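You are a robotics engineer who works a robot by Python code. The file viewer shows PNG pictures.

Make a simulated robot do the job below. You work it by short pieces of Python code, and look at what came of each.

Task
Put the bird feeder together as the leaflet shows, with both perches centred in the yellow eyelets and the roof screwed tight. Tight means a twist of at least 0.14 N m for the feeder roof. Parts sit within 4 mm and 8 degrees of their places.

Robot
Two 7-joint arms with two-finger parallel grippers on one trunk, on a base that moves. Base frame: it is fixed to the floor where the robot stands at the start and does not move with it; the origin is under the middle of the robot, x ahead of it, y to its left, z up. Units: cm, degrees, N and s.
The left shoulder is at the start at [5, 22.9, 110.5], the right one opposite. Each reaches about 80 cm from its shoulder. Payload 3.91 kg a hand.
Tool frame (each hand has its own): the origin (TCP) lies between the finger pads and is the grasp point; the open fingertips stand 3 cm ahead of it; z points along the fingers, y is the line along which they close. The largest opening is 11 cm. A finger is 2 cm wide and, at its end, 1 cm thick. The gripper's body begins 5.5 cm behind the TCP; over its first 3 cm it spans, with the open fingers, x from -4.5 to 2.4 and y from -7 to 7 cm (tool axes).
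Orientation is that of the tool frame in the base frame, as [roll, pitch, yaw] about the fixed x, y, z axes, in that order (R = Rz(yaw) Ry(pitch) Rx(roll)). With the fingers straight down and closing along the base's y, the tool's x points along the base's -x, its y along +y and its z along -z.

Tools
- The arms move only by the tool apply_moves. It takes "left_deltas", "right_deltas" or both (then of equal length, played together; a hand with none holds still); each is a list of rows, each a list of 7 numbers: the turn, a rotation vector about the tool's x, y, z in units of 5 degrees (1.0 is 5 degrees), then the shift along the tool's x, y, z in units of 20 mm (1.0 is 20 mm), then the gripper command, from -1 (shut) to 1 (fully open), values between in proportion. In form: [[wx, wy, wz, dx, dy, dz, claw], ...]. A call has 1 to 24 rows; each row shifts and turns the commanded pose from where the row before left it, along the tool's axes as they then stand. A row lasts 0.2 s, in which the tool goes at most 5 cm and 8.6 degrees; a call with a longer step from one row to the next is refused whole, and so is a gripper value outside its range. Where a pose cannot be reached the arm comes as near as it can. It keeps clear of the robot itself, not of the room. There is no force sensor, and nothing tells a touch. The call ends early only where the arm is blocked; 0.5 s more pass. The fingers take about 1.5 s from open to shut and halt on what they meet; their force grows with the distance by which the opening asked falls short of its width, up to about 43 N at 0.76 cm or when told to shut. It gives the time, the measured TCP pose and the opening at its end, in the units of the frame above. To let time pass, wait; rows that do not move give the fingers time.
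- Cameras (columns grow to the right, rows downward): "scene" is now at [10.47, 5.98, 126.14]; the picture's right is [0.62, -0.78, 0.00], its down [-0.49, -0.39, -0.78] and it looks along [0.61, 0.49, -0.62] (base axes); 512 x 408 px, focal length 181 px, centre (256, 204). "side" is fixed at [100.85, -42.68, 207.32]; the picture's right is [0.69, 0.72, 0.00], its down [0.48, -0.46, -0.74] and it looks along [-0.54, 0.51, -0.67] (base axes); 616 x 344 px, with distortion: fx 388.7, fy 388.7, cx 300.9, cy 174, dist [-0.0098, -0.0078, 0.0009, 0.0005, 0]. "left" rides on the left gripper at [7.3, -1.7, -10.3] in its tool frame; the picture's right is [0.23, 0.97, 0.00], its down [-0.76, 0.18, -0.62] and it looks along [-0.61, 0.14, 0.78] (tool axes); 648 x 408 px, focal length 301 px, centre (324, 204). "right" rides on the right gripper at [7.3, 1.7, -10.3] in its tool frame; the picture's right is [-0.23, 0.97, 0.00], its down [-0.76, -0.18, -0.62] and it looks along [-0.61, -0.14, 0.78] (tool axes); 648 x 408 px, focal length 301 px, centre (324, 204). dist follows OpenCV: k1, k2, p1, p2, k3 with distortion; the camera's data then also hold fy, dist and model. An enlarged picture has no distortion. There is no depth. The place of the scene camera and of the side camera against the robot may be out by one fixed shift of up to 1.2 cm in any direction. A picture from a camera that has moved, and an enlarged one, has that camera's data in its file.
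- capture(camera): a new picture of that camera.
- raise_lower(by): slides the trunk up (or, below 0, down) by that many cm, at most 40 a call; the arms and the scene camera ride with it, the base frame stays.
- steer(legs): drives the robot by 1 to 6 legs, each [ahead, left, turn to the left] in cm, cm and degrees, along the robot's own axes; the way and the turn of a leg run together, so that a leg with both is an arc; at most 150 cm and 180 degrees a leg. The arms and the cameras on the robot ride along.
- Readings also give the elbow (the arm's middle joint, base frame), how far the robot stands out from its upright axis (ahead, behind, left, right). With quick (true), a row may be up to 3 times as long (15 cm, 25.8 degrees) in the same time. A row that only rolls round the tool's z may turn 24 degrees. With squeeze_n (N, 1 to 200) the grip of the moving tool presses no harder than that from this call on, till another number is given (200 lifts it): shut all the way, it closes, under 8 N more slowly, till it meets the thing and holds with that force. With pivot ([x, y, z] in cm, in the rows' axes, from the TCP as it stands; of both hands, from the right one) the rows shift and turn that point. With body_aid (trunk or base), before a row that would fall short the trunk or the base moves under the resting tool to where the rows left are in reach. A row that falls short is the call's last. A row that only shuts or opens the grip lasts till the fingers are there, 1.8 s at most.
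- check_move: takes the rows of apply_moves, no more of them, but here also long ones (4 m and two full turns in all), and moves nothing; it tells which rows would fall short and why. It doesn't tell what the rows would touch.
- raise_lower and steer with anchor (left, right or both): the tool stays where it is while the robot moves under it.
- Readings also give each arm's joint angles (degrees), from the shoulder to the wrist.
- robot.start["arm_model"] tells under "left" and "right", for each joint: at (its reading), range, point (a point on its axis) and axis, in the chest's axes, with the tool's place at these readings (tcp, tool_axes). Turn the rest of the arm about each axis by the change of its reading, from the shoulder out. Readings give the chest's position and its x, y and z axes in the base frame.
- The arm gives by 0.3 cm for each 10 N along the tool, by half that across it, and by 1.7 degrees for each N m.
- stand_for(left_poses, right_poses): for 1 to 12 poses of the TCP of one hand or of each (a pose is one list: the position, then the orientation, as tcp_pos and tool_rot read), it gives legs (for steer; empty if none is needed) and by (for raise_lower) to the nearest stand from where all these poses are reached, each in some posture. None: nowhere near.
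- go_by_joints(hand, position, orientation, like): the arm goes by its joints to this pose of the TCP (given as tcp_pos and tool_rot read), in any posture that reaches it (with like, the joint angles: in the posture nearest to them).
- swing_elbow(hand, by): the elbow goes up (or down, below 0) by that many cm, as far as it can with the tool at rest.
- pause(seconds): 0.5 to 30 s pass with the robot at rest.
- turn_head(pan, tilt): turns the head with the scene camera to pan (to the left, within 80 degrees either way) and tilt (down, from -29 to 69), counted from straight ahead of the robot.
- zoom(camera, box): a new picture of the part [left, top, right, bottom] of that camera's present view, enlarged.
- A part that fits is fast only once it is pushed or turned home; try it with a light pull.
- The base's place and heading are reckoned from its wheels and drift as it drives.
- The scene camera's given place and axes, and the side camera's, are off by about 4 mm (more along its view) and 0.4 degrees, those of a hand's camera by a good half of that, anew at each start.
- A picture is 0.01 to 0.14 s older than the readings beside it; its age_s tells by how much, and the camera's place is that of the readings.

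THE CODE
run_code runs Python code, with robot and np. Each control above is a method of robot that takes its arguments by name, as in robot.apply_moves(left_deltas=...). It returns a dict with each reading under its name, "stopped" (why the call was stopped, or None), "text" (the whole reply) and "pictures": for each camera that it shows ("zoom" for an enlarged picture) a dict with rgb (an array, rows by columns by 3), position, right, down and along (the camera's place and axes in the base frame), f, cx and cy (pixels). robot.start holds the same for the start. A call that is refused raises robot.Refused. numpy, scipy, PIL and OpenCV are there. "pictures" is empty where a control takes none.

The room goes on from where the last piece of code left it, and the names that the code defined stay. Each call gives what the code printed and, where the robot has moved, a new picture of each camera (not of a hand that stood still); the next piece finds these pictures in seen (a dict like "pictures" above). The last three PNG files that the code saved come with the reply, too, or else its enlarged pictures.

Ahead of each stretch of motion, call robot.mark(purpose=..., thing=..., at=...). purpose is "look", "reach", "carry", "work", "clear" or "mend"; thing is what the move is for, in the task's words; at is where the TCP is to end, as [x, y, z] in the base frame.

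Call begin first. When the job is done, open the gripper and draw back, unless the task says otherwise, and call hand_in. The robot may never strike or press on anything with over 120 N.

Request:
begin()

```text
The code runs in /workdir/runs/start0.
time_s: 0.0
left_tcp_pos: [35.12, 38.37, 110.32]
left_tool_rot: [180.0, 0.0, -180.0]
left_opening: 10.99
left_joint angles: [-3.7, 116.8, 21.8, 108.8, 121.1, -96.4, 26.7]
left_elbow: [7.82, 50.53, 124.86]
right_tcp_pos: [41.61, 0.92, 113.39]
right_tool_rot: [-180.0, 0.0, 180.0]
right_opening: 10.99
right_joint angles: [106.7, 8.2, -70.5, 81.3, -75.7, 113.4, -101.1]
right_elbow: [34.45, -25.22, 120.13]
trunk travel left (down, up): [-32.5, 17.8]
robot x, y, heading: [-0.11, 0.22, 0.1]
stands out: [46.1, 29.5, 57.4, 32.1]
chest position: [-0.01, 0.07, 110.51]
chest axes: [[1.0, 0.0, 0.0], [0.0, 1.0, 0.0], [0.0, 0.0, 1.0]]
head pan, tilt: [38.4, 38.6]
at 0 s; pictures: scene, right, left, side
```

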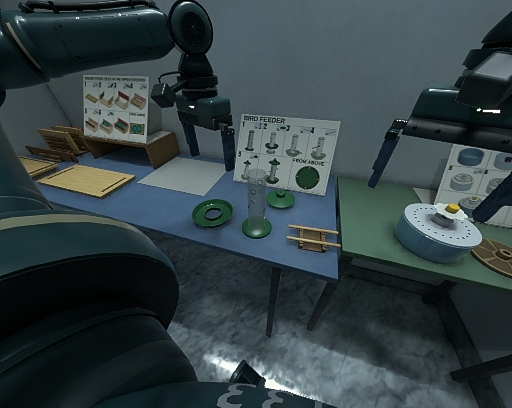

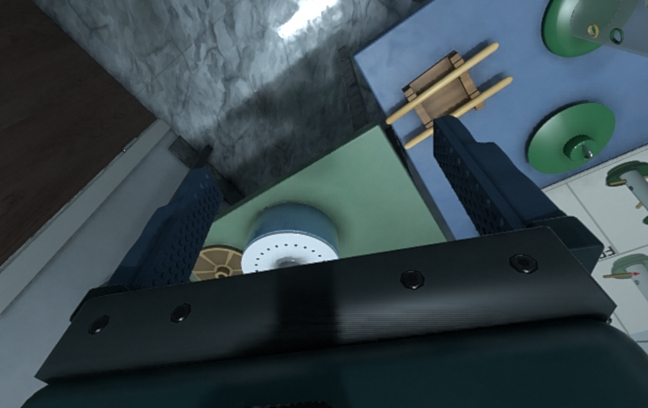

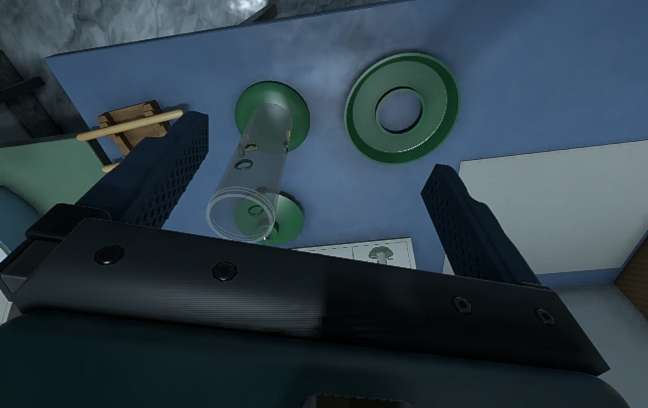

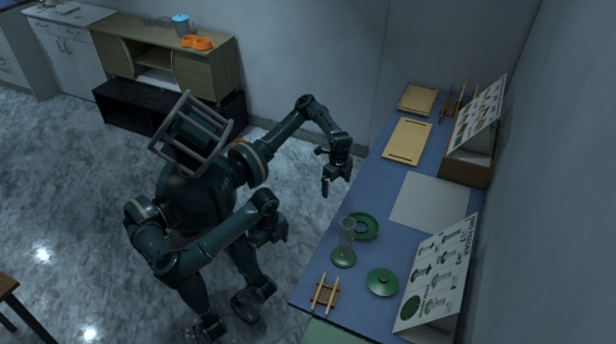

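```python
from PIL import Image
import json
def save(p,name,scale=1):
    im=Image.fromarray(np.asarray(p['rgb']).astype(np.uint8))
    if scale!=1: im=im.resize((int(im.width*scale),int(im.height*scale)),Image.LANCZOS)
    im.save(name)
print({k:v for k,v in robot.start.items() if k not in('pictures',)})
z1=robot.zoom(camera='scene',box=[228,108,344,200])
z2=robot.zoom(camera='scene',box=[180,160,350,270])
z3=robot.zoom(camera='side',box=[290,190,490,344])
for i,z in enumerate([z1,z2,z3]):
    p=z['pictures']['zoom']; print(p['rgb'].shape,{k:v for k,v in p.items() if k!='rgb'}); save(p,f'z{i}.png')
```

```text
{'stopped': None, 'text': 'time_s: 0.0\nleft_tcp_pos: [35.12, 38.37, 110.32]\nleft_tool_rot: [180.0, 0.0, -180.0]\nleft_opening: 10.99\nleft_joint angles: [-3.7, 116.8, 21.8, 108.8, 121.1, -96.4, 26.7]\nleft_elbow: [7.82, 50.53, 124.86]\nright_tcp_pos: [41.61, 0.92, 113.39]\nright_tool_rot: [-180.0, 0.0, 180.0]\nright_opening: 10.99\nright_joint angles: [106.7, 8.2, -70.5, 81.3, -75.7, 113.4, -101.1]\nright_elbow: [34.45, -25.22, 120.13]\ntrunk travel left (down, up): [-32.5, 17.8]\nrobot x, y, heading: [-0.11, 0.22, 0.1]\nstands out: [46.1, 29.5, 57.4, 32.1]\nchest position: [-0.01, 0.07, 110.51]\nchest axes: [[1.0, 0.0, 0.0], [0.0, 1.0, 0.0], [0.0, 0.0, 1.0]]\nhead pan, tilt: [38.4, 38.6]', 'time_s': 0.0, 'left_tcp_pos': [35.12, 38.37, 110.32], 'left_tool_rot': [180.0, 0.0, -180.0], 'left_opening': 10.99, 'left_joint angles': [-3.7, 116.8, 21.8, 108.8, 121.1, -96.4, 26.7], 'left_elbow': [7.82, 50.53, 124.86], 'right_tcp_pos': [41.61, 0.92, 113.39], 'right_tool_rot': [-180.0, 0.0, 180.0], 'right_opening': 10.99, 'right_joint angles': [106.7, 8.2, -70.5, 81.3, -75.7, 113.4, -101.1], 'right_elbow': [34.45, -25.22, 120.13], 'trunk travel left (down, up)': [-32.5, 17.8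], 'robot x, y, heading': [-0.11, 0.22, 0.1], 'stands out': [46.1, 29.5, 57.4, 32.1], 'chest position': [-0.01, 0.07, 110.51], 'chest axes': [[1.0, 0.0, 0.0], [0.0, 1.0, 0.0], [0.0, 0.0, 1.0]], 'head pan, tilt': [38.4, 38.6], 'arm_model': {'left': {'at': [-3.71, 116.8, 21.77, 108.79, 121.07, -96.35, 26.69], 'range': [[-66.0, 170.0], [-23.0, 147.0], [-147.0, 147.0], [2.0, 144.0], [-164.0, 164.0], [-115.0, 115.0], [-172.0, 172.0]], 'point': [[5.0, 16.46, 0.0], [5.0, 22.9, 0.0], [5.27, 31.2, 4.18], [7.8, 50.24, 14.49], [16.99, 47.54, 16.58], [35.11, 38.44, 18.84], [35.11, 38.44, 13.34]], 'axis': [[0.0, -1.0, 0.0], [0.9979, 0.0, -0.0647], [-0.0292, -0.8926, -0.45], [0.3165, 0.4187, -0.8512], [-0.8882, 0.4459, -0.1109], [-0.4486, -0.8937, -0.0002], [-0.0003, 0.0, 1.0]], 'slides': [False, False, False, False, False, False, False], 'tcp': [35.12, 38.44, -0.16], 'tool_axes': [[-1.0, -0.0006, -0.0003], [-0.0006, 1.0, 0.0], [0.0003, 0.0, -1.0]]}, 'right': {'at': [106.65, 8.23, -70.52, 81.28, -75.75, 113.38, -101.13], 'range': [[-66.0, 170.0], [-23.0, 147.0], [-147.0, 147.0], [2.0, 144.0], [-164.0, 164.0], [-115.0, 115.0], [-172.0, 172.0]], 'point': [[5.0, -16.46, 0.0], [5.0, -22.9, 0.0], [13.82, -24.23, 2.64], [34.46, -25.47, 9.51], [38.03, -17.39, 13.77], [41.64, 0.98, 21.87], [41.64, 0.98, 16.37]], 'axis': [[0.0, -1.0, 0.0], [0.2866, 0.0, -0.958], [0.9482, -0.1431, 0.2837], [-0.3159, -0.33, 0.8895], [0.1771, 0.9006, 0.397], [-0.9812, 0.193, -0.0001], [0.0002, 0.0001, -1.0]], 'slides': [False, False, False, False, False, False, False], 'tcp': [41.64, 0.98, 2.87], 'tool_axes': [[-1.0, 0.0, -0.0002], [0.0, 1.0, 0.0001], [0.0002, 0.0001, -1.0]]}}}
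(408, 512, 3) {'position': array([ 10.47,   5.98, 126.14]), 'right': array([ 0.6217, -0.7832,  0.    ]), 'down': array([-0.4889, -0.3881, -0.7812]), 'along': array([ 0.6119,  0.4857, -0.6242]), 'f': 798.0, 'cx': 123.6, 'cy': 424.7, 'age_s': 0.018}
(408, 512, 3) {'position': array([ 10.47,   5.98, 126.14]), 'right': array([ 0.6217, -0.7832,  0.    ]), 'down': array([-0.4889, -0.3881, -0.7812]), 'along': array([ 0.6119,  0.4857, -0.6242]), 'f': 544.5, 'cx': 228.9, 'cy': 170.9, 'age_s': 0.018}
(346, 616, 3) {'position': array([100.85, -42.68, 207.32]), 'right': array([0.6923, 0.7216, 0.    ]), 'down': array([ 0.4831, -0.4634, -0.7429]), 'along': array([-0.5361,  0.5143, -0.6694]), 'f': 871.0, 'cx': 107.5, 'cy': -35.9, 'age_s': 0.077}
at 0 s; pictures: z0.png, z1.png, z2.png
```

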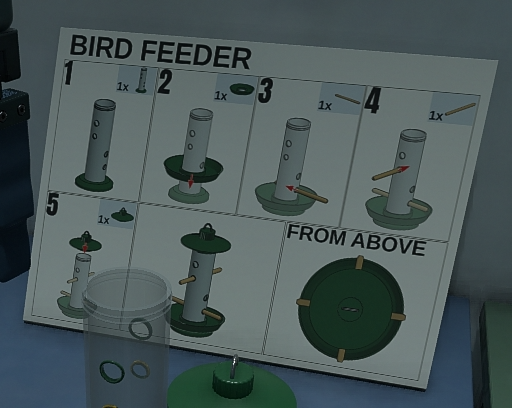

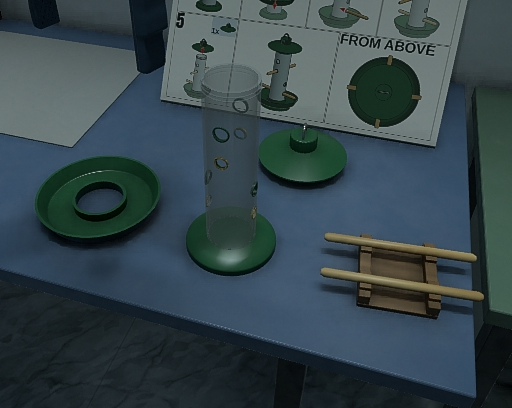

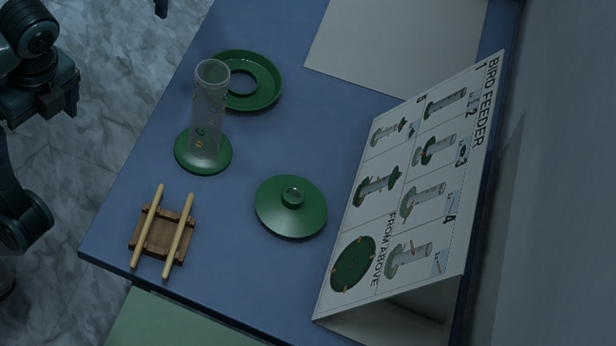

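```python
def Z(cam,box,name,scale=2,gain=1.0):
    z=robot.zoom(camera=cam,box=box)['pictures']['zoom']
    im=Image.fromarray(np.clip(np.asarray(z['rgb']).astype(float)*gain,0,255).astype(np.uint8))
    im=im.resize((int(im.width*scale),int(im.height*scale)),Image.LANCZOS); im.save(name)
    print(name,z['rgb'].shape,z['f'],z['cx'],z['cy'])
    return z
za=Z('scene',[236,116,290,160],'a.png',2,1.8)
zb=Z('scene',[284,120,338,164],'b.png',2,1.8)
zc=Z('scene',[230,150,300,196],'c.png',2,1.8)
```

```text
a.png (408, 512, 3) 1676.4 191.1 816.0
b.png (408, 512, 3) 1676.4 -254.0 778.9
c.png (408, 512, 3) 1322.3 190.2 430.7
at 0 s; pictures: a.png, b.png, c.png
```

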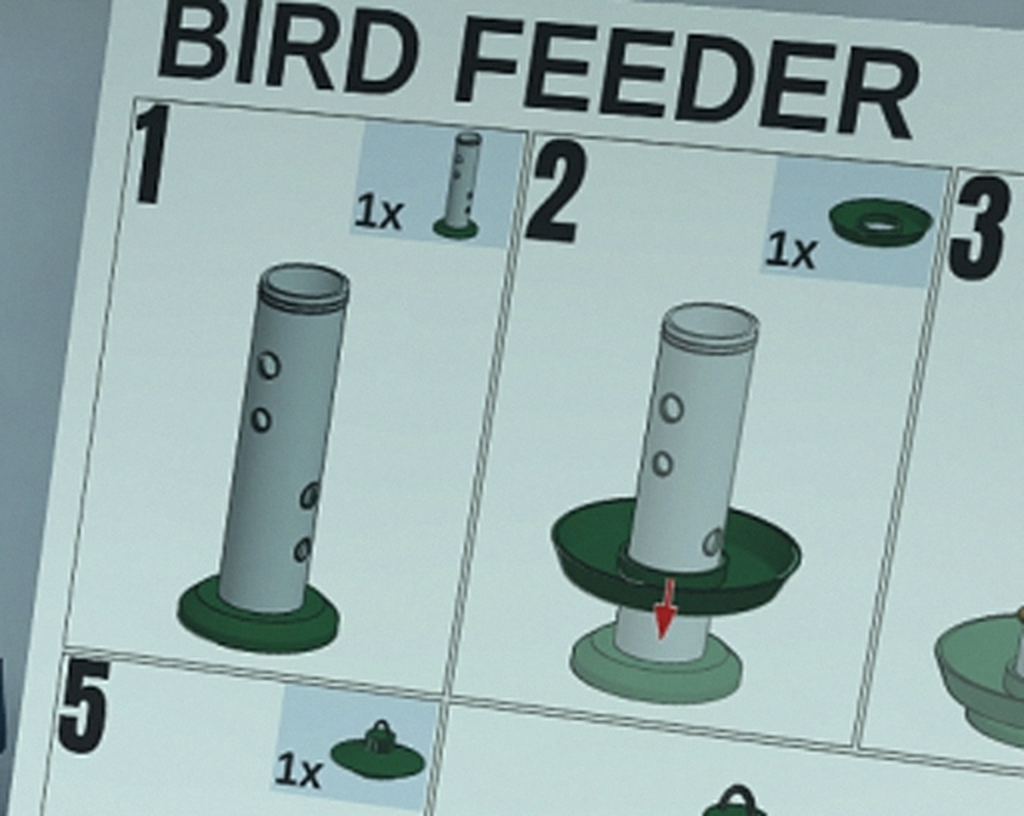

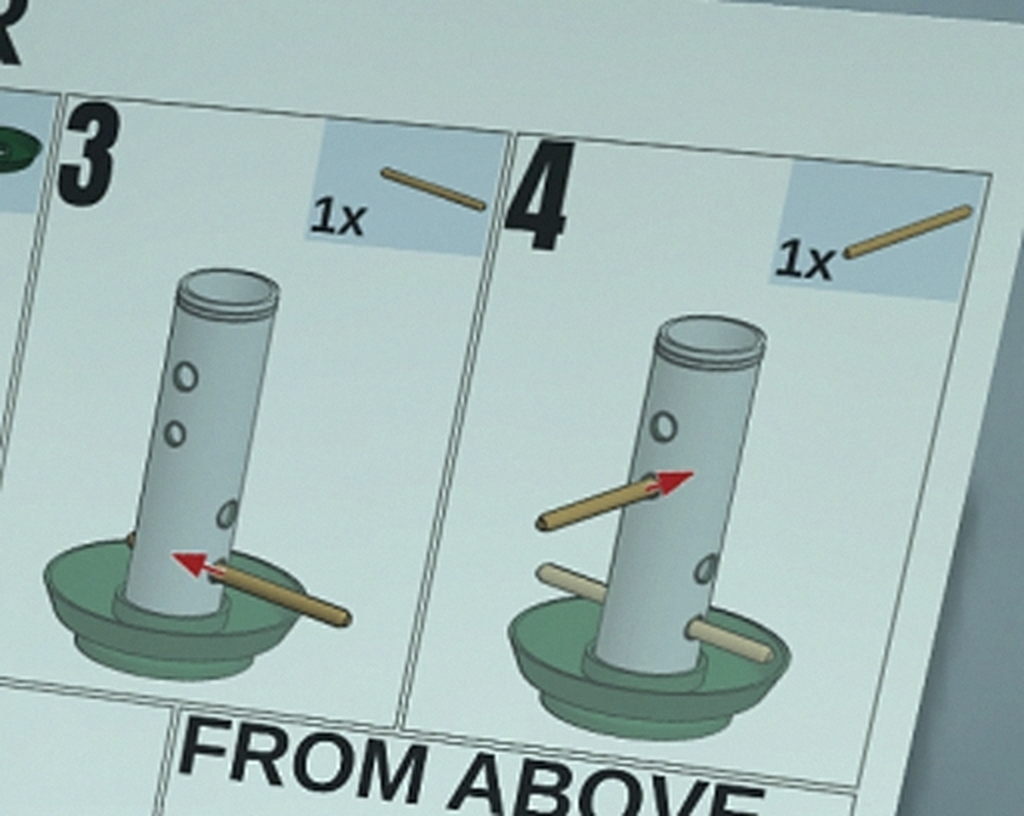

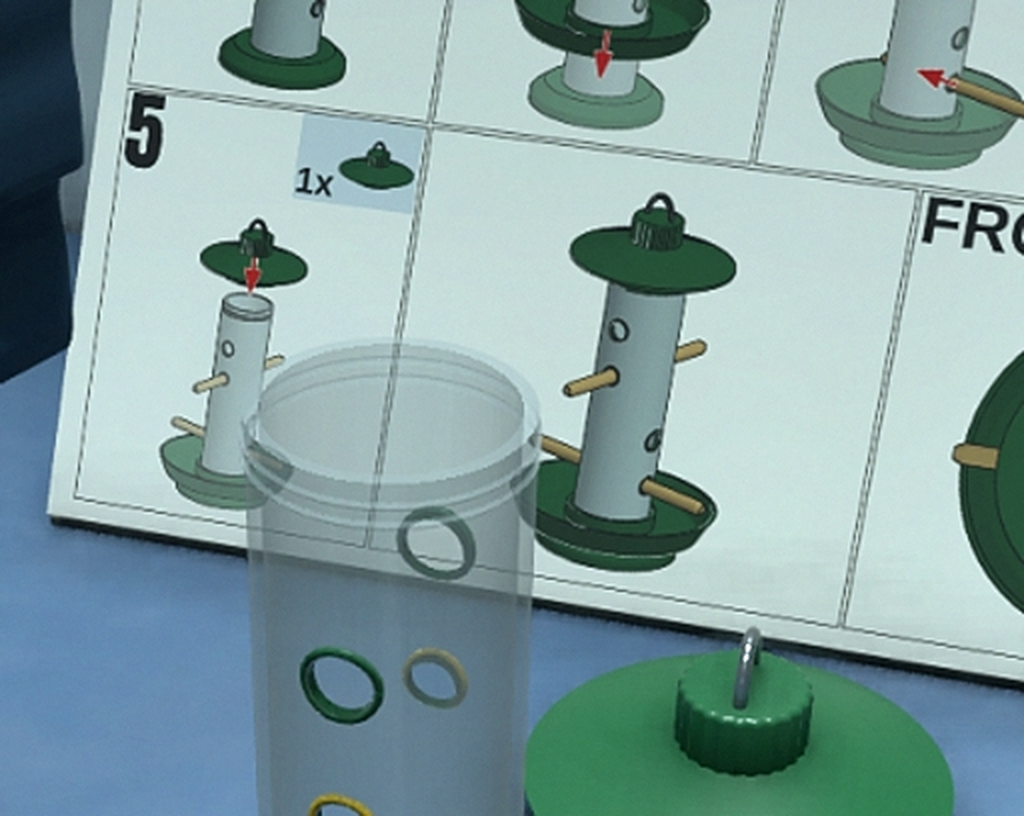

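```python
zt=Z('scene',[210,165,304,240],'a.png',2.5,1.8)
zl=Z('left',[180,70,360,250],'b.png',2,1.5)
zs=Z('side',[300,210,402,275],'c.png',2,1.8)
```

```text
a.png (408, 512, 3) 983.5 250.6 212.2
b.png (408, 648, 3) 682.5 446.4 303.7
c.png (346, 616, 3) 2071.1 40.9 -192.0
at 0 s; pictures: a.png, b.png, c.png
```

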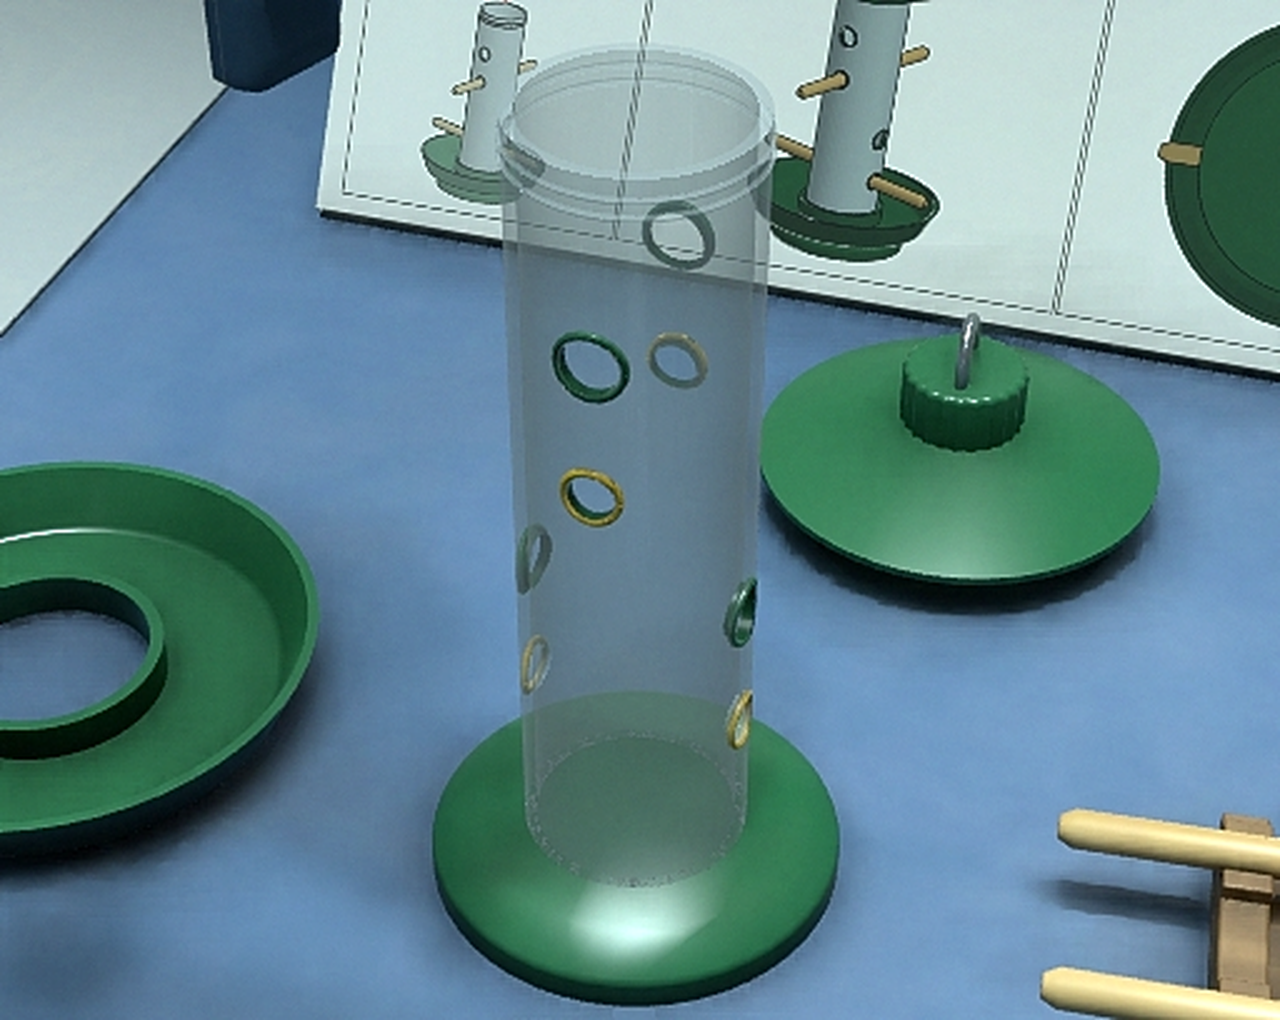

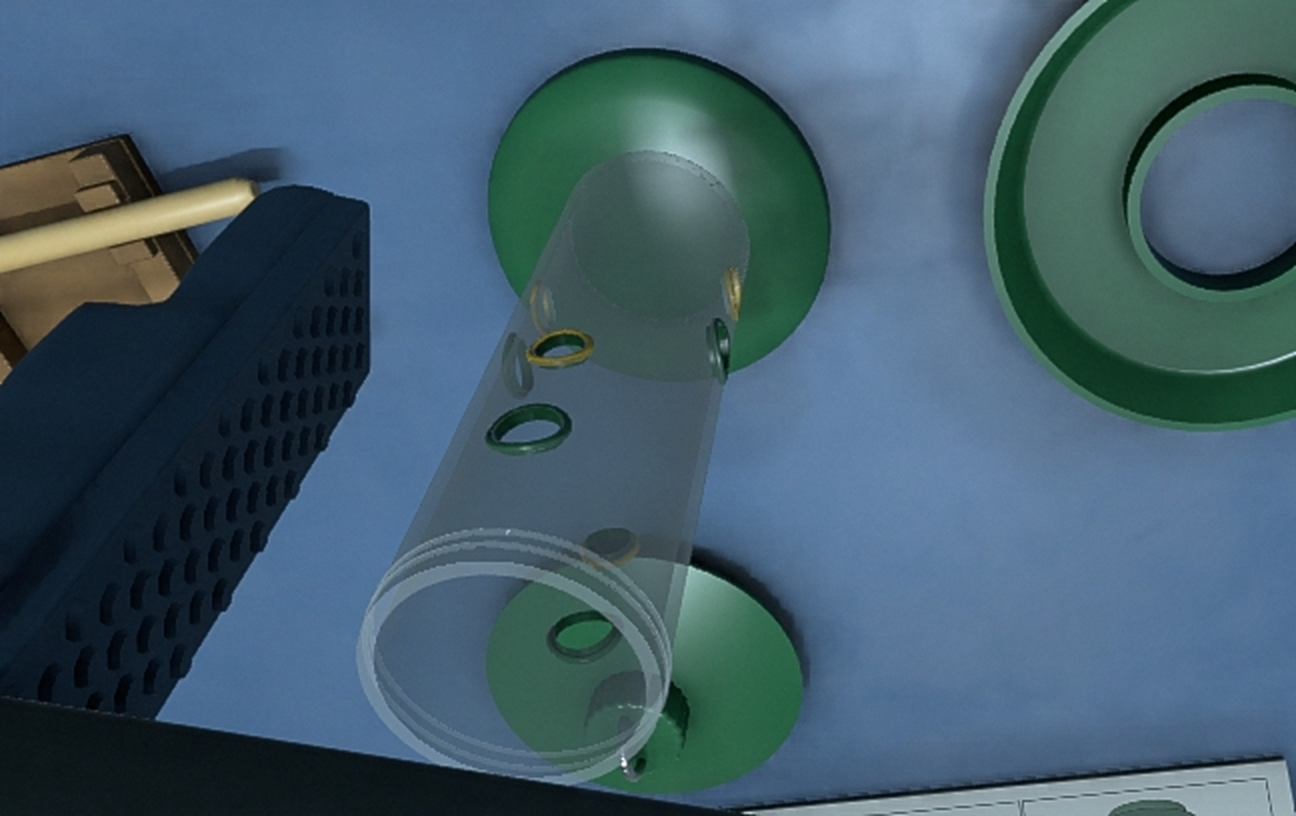

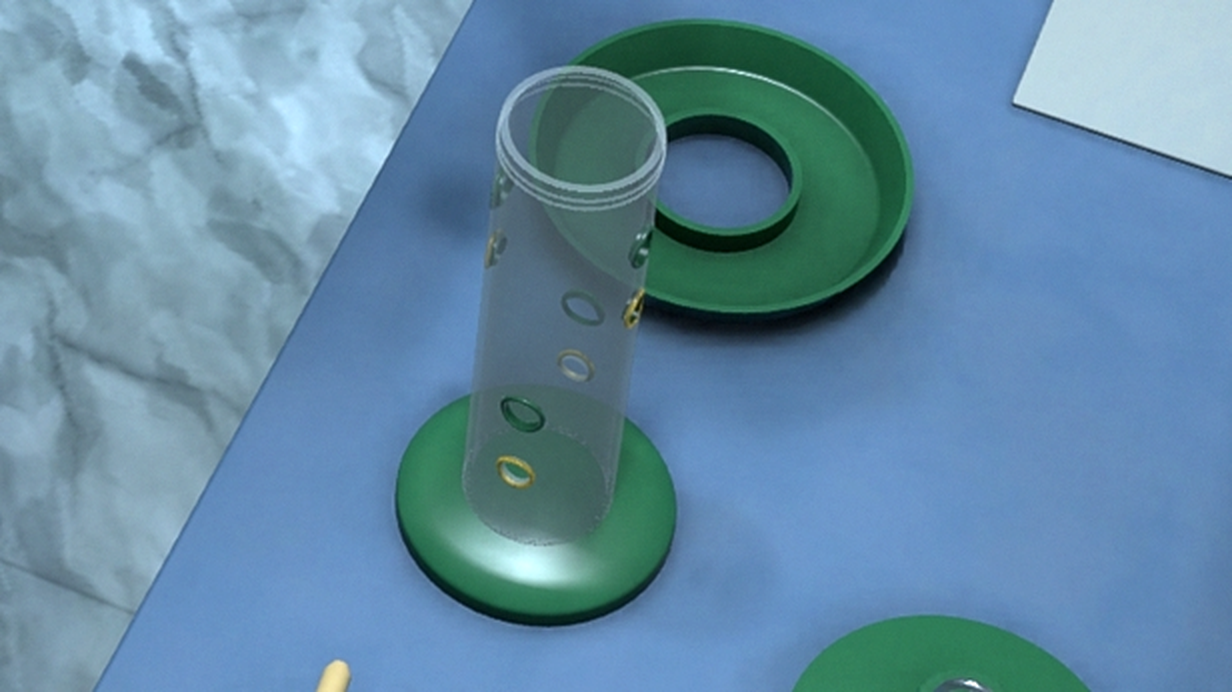

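```python
from scipy.spatial.transform import Rotation as Rot
from scipy.optimize import least_squares
np.set_printoptions(precision=2,suppress=True,linewidth=150)
def ray(c,u,v,s=1):
    u=(u+0.5)/s-0.5 if False else u/s; v=v/s
    d=np.array(c['along'])+np.array(c['right'])*(u-c['cx'])/c['f']+np.array(c['down'])*(v-c['cy'])/c['f']
    return np.array(c['position'],float),d/np.linalg.norm(d)
def proj(c,P,s=1):
    P=np.atleast_2d(P)-np.array(c['position']); z=P@np.array(c['along'])
    return np.stack([c['cx']+c['f']*(P@np.array(c['right']))/z,c['cy']+c['f']*(P@np.array(c['down']))/z],-1)*s
def tri(rays):
    A=np.zeros((3,3));b=np.zeros(3)
    for o,d in rays:
        M=np.eye(3)-np.outer(d,d);A+=M;b+=M@o
    P=np.linalg.solve(A,b)
    return P,np.array([np.linalg.norm(np.cross(P-o,d)) for o,d in rays])
def onz(r,z):
    o,d=r; return o+d*(z-o[2])/d[2]
obs={'YUn':[(592,497),(560,348),(495,248)],'YUf':[(678,360),(611,549),(633,310)],
'GUn':[(591,367),(528,429),(502,186)],'GUf':[(679,235),(584,636),(641,248)],
'YLl':[(535,664),(733,292),(575,365)],'YLr':[(741,720),(542,305),(516,471)],
'GLl':[(534,558),(719,351),(582,308)],'GLr':[(742,612),(517,365),(522,413)],
'top':[(637,113),(512,673),(582,131)]}
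for k,o in obs.items():
    rs=[ray(zt,*o[0],2.5),ray(zl,*o[1],2),ray(zs,*o[2],2)]
    print(k,*tri(rs),'|',*tri(rs[:2]),'|',*tri(rs[1:]))
zt2=Z('scene',[184,186,244,234],'a.png',2,1.8)
zl2=Z('left',[320,40,490,175],'b.png',2,1.5)
zs2=Z('side',[330,200,400,250],'c.png',2,1.8)
```

```text
YUn [43.42 32.82 93.09] [0.22 0.17 0.22] | [43.35 32.9  93.25] [0.15 0.15] | [43.51 32.7  93.07] [0.14 0.14]
YUf [48.62 34.4  93.16] [0.26 0.25 0.41] | [48.6  34.57 93.33] [0.14 0.14] | [48.72 34.27 93.1 ] [0.3 0.3]
GUn [43.45 32.82 96.51] [0.23 0.17 0.24] | [43.36 32.9  96.7 ] [0.14 0.14] | [43.55 32.69 96.49] [0.16 0.16]
GUf [48.59 34.36 96.59] [0.3  0.24 0.42] | [48.48 34.52 96.84] [0.15 0.15] | [48.72 34.21 96.52] [0.29 0.29]
YLl [45.15 36.2  85.07] [0.19 0.19 0.29] | [45.17 36.32 85.16] [0.12 0.12] | [45.21 36.1  85.03] [0.22 0.22]
YLr [46.8  31.02 85.02] [0.17 0.18 0.21] | [46.81 31.12 85.1 ] [0.14 0.14] | [46.86 30.93 85.04] [0.17 0.17]
GLl [45.18 36.14 88.5 ] [0.2 0.2 0.3] | [45.2  36.28 88.6 ] [0.12 0.12] | [45.25 36.05 88.45] [0.23 0.23]
GLr [46.79 31.05 88.46] [0.22 0.21 0.27] | [46.78 31.17 88.59] [0.16 0.16] | [46.88 30.93 88.47] [0.21 0.21]
top [ 46.01  33.59 101.07] [0.28 0.15 0.34] | [ 45.82  33.69 101.33] [0.09 0.09] | [ 46.13  33.45 100.97] [0.2 0.2]
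a.png (408, 512, 3) 1536.7 613.0 153.0
b.png (408, 648, 3) 910.0 79.2 495.6
c.png (346, 616, 3) 2694.4 -136.5 -180.3
at 0 s; pictures: a.png, b.png, c.png
```

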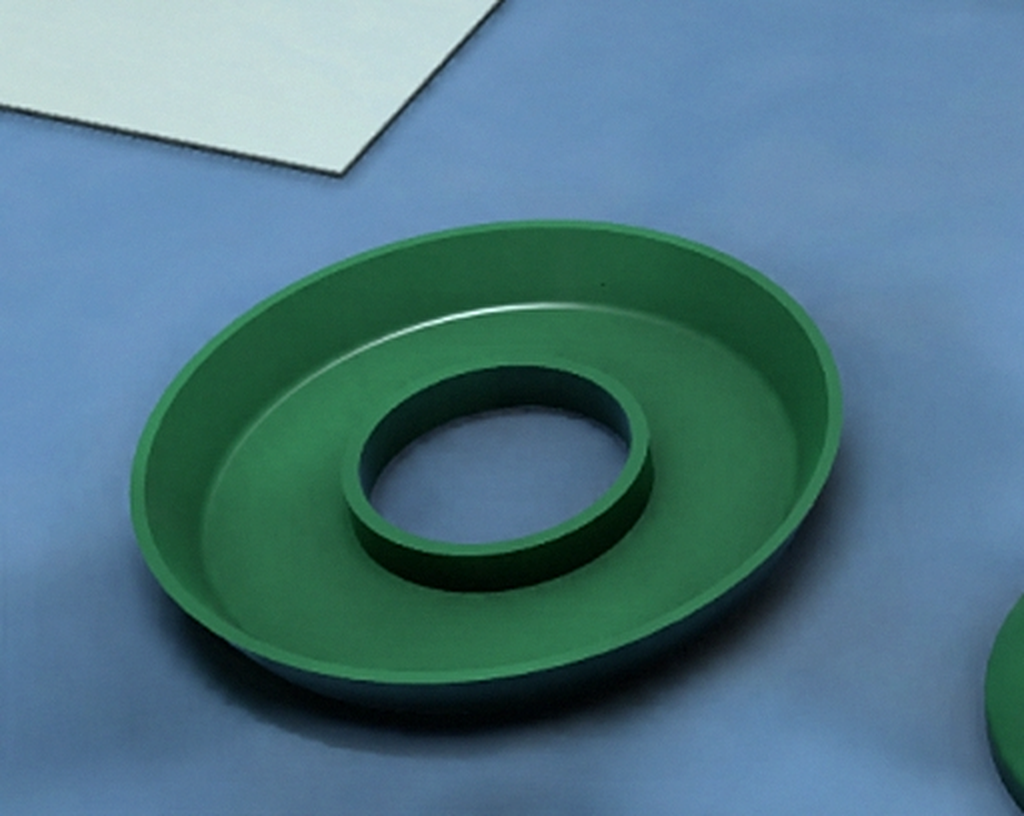

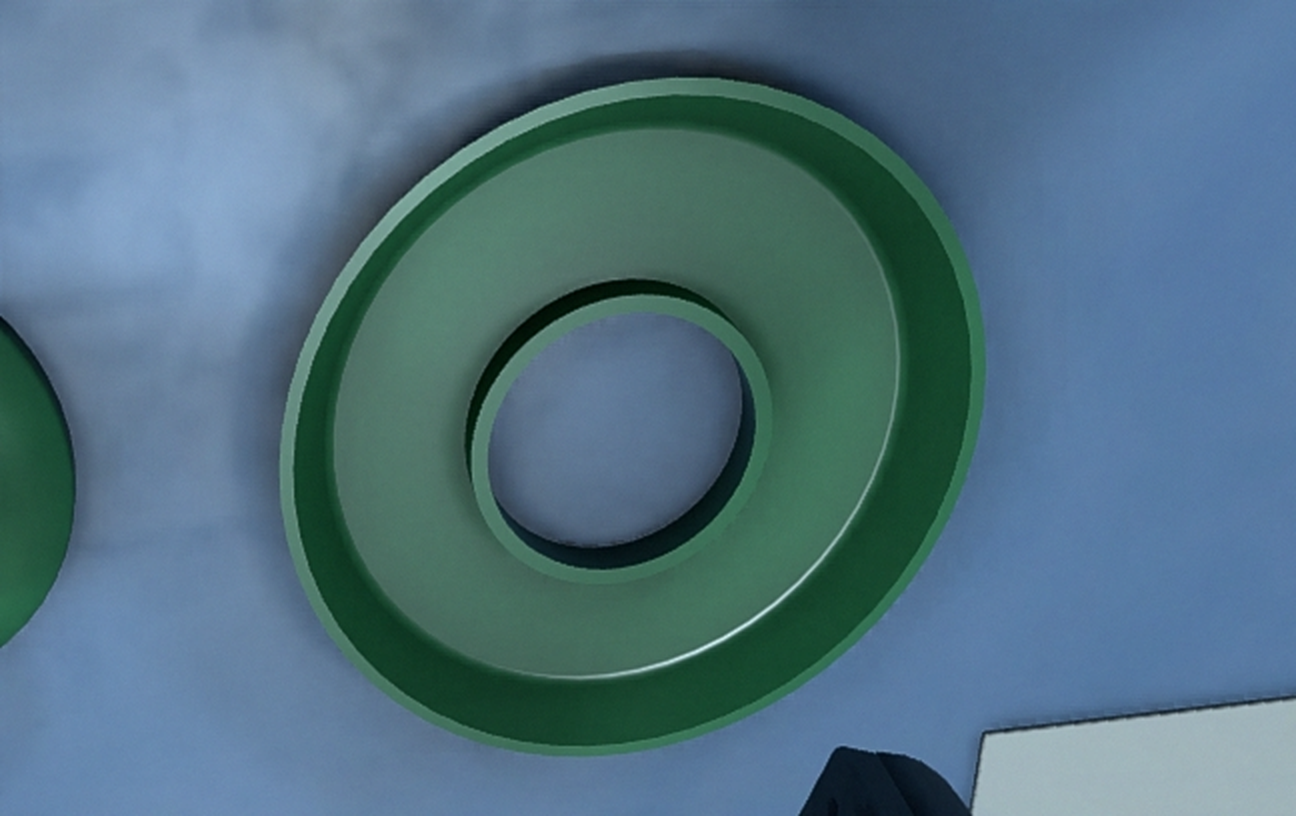

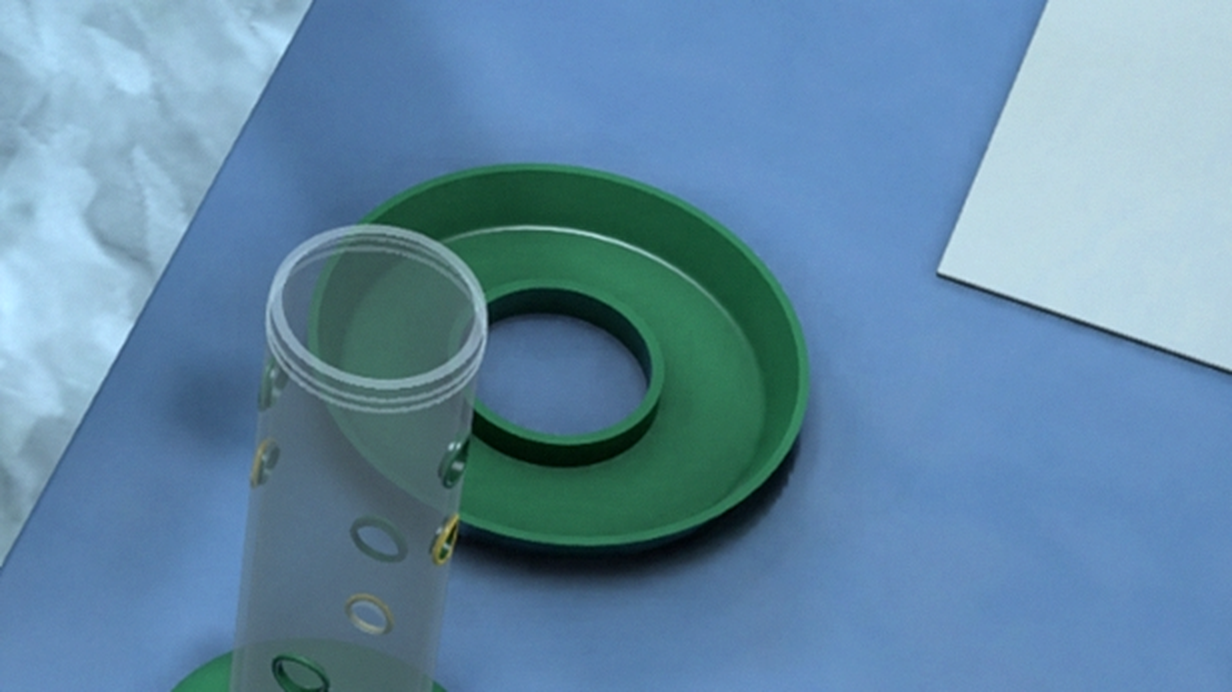

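```python
zt3=Z('scene',[280,212,348,262],'a.png',2,1.8)
zr3=Z('right',[370,25,540,160],'b.png',2,1.5)
zs3=Z('side',[285,262,375,322],'c.png',2,1.8)
```

```text
a.png (408, 512, 3) 1361.2 -180.7 -44.5
b.png (408, 648, 3) 910.0 -71.9 541.0
c.png (346, 616, 3) 2241.0 140.2 -507.6
at 0 s; pictures: a.png, b.png, c.png
```

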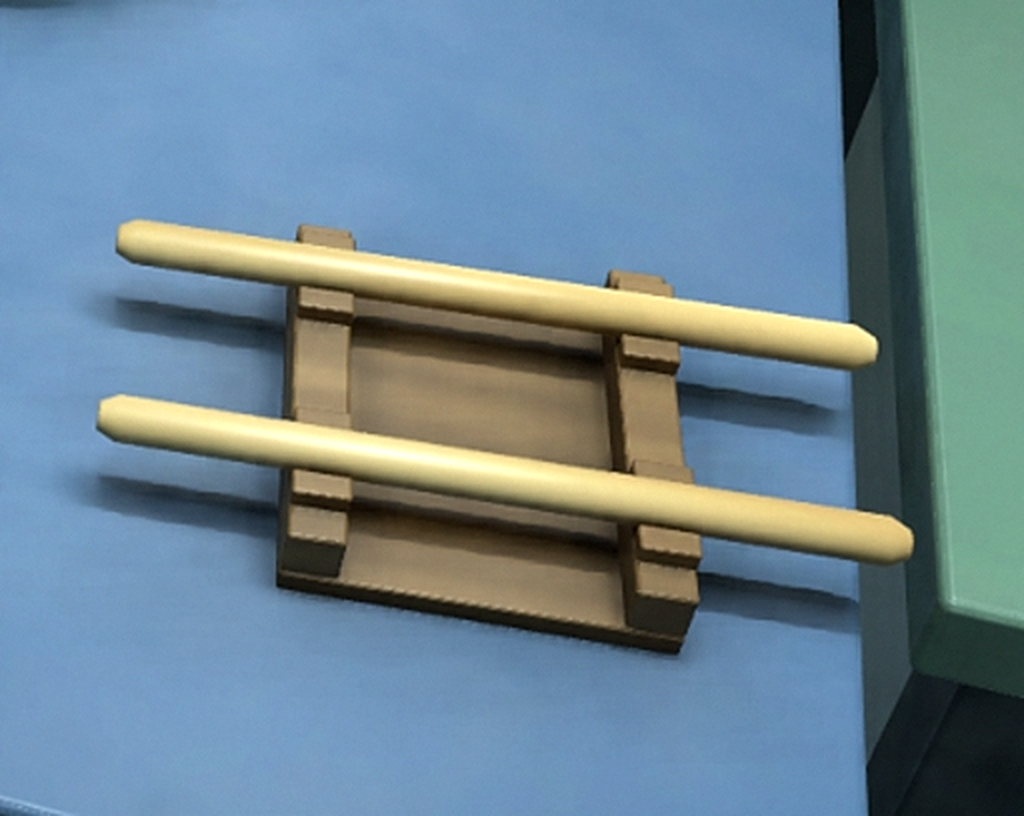

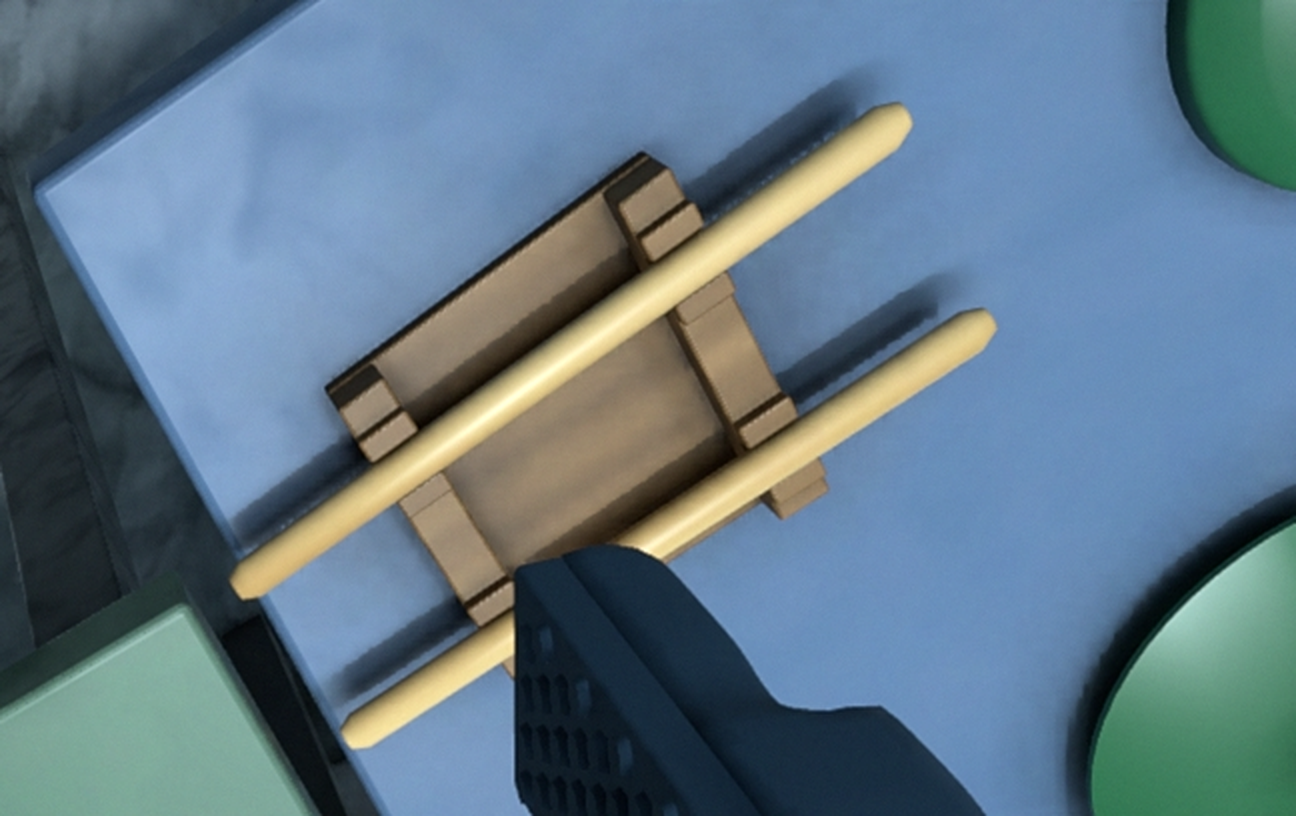

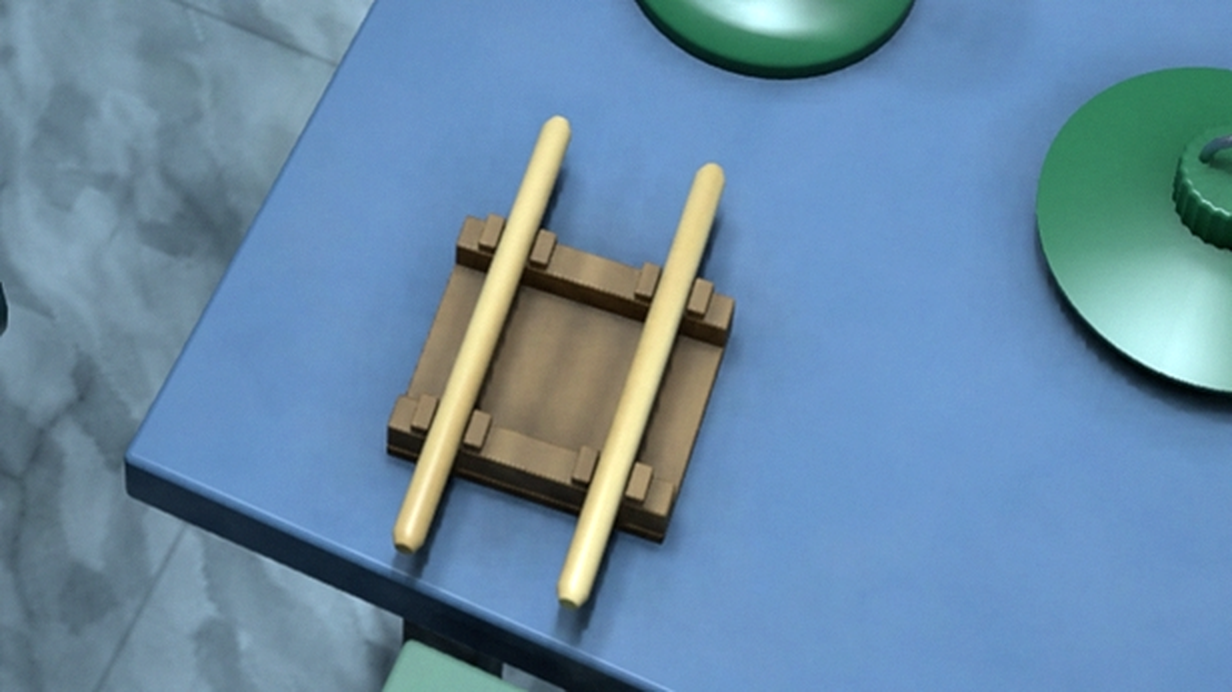

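```python
zt4=Z('scene',[258,180,304,216],'a.png',2,1.8)
zr4=Z('right',[500,85,648,190],'b.png',2,1.5)
zs4=Z('side',[352,260,416,304],'c.png',2,1.8)
```

```text
a.png (408, 512, 3) 2012.3 -22.3 270.8
b.png (408, 648, 3) 1170.0 -611.0 462.4
c.png (346, 616, 3) 3057.5 -346.0 -676.7
at 0 s; pictures: a.png, b.png, c.png
```

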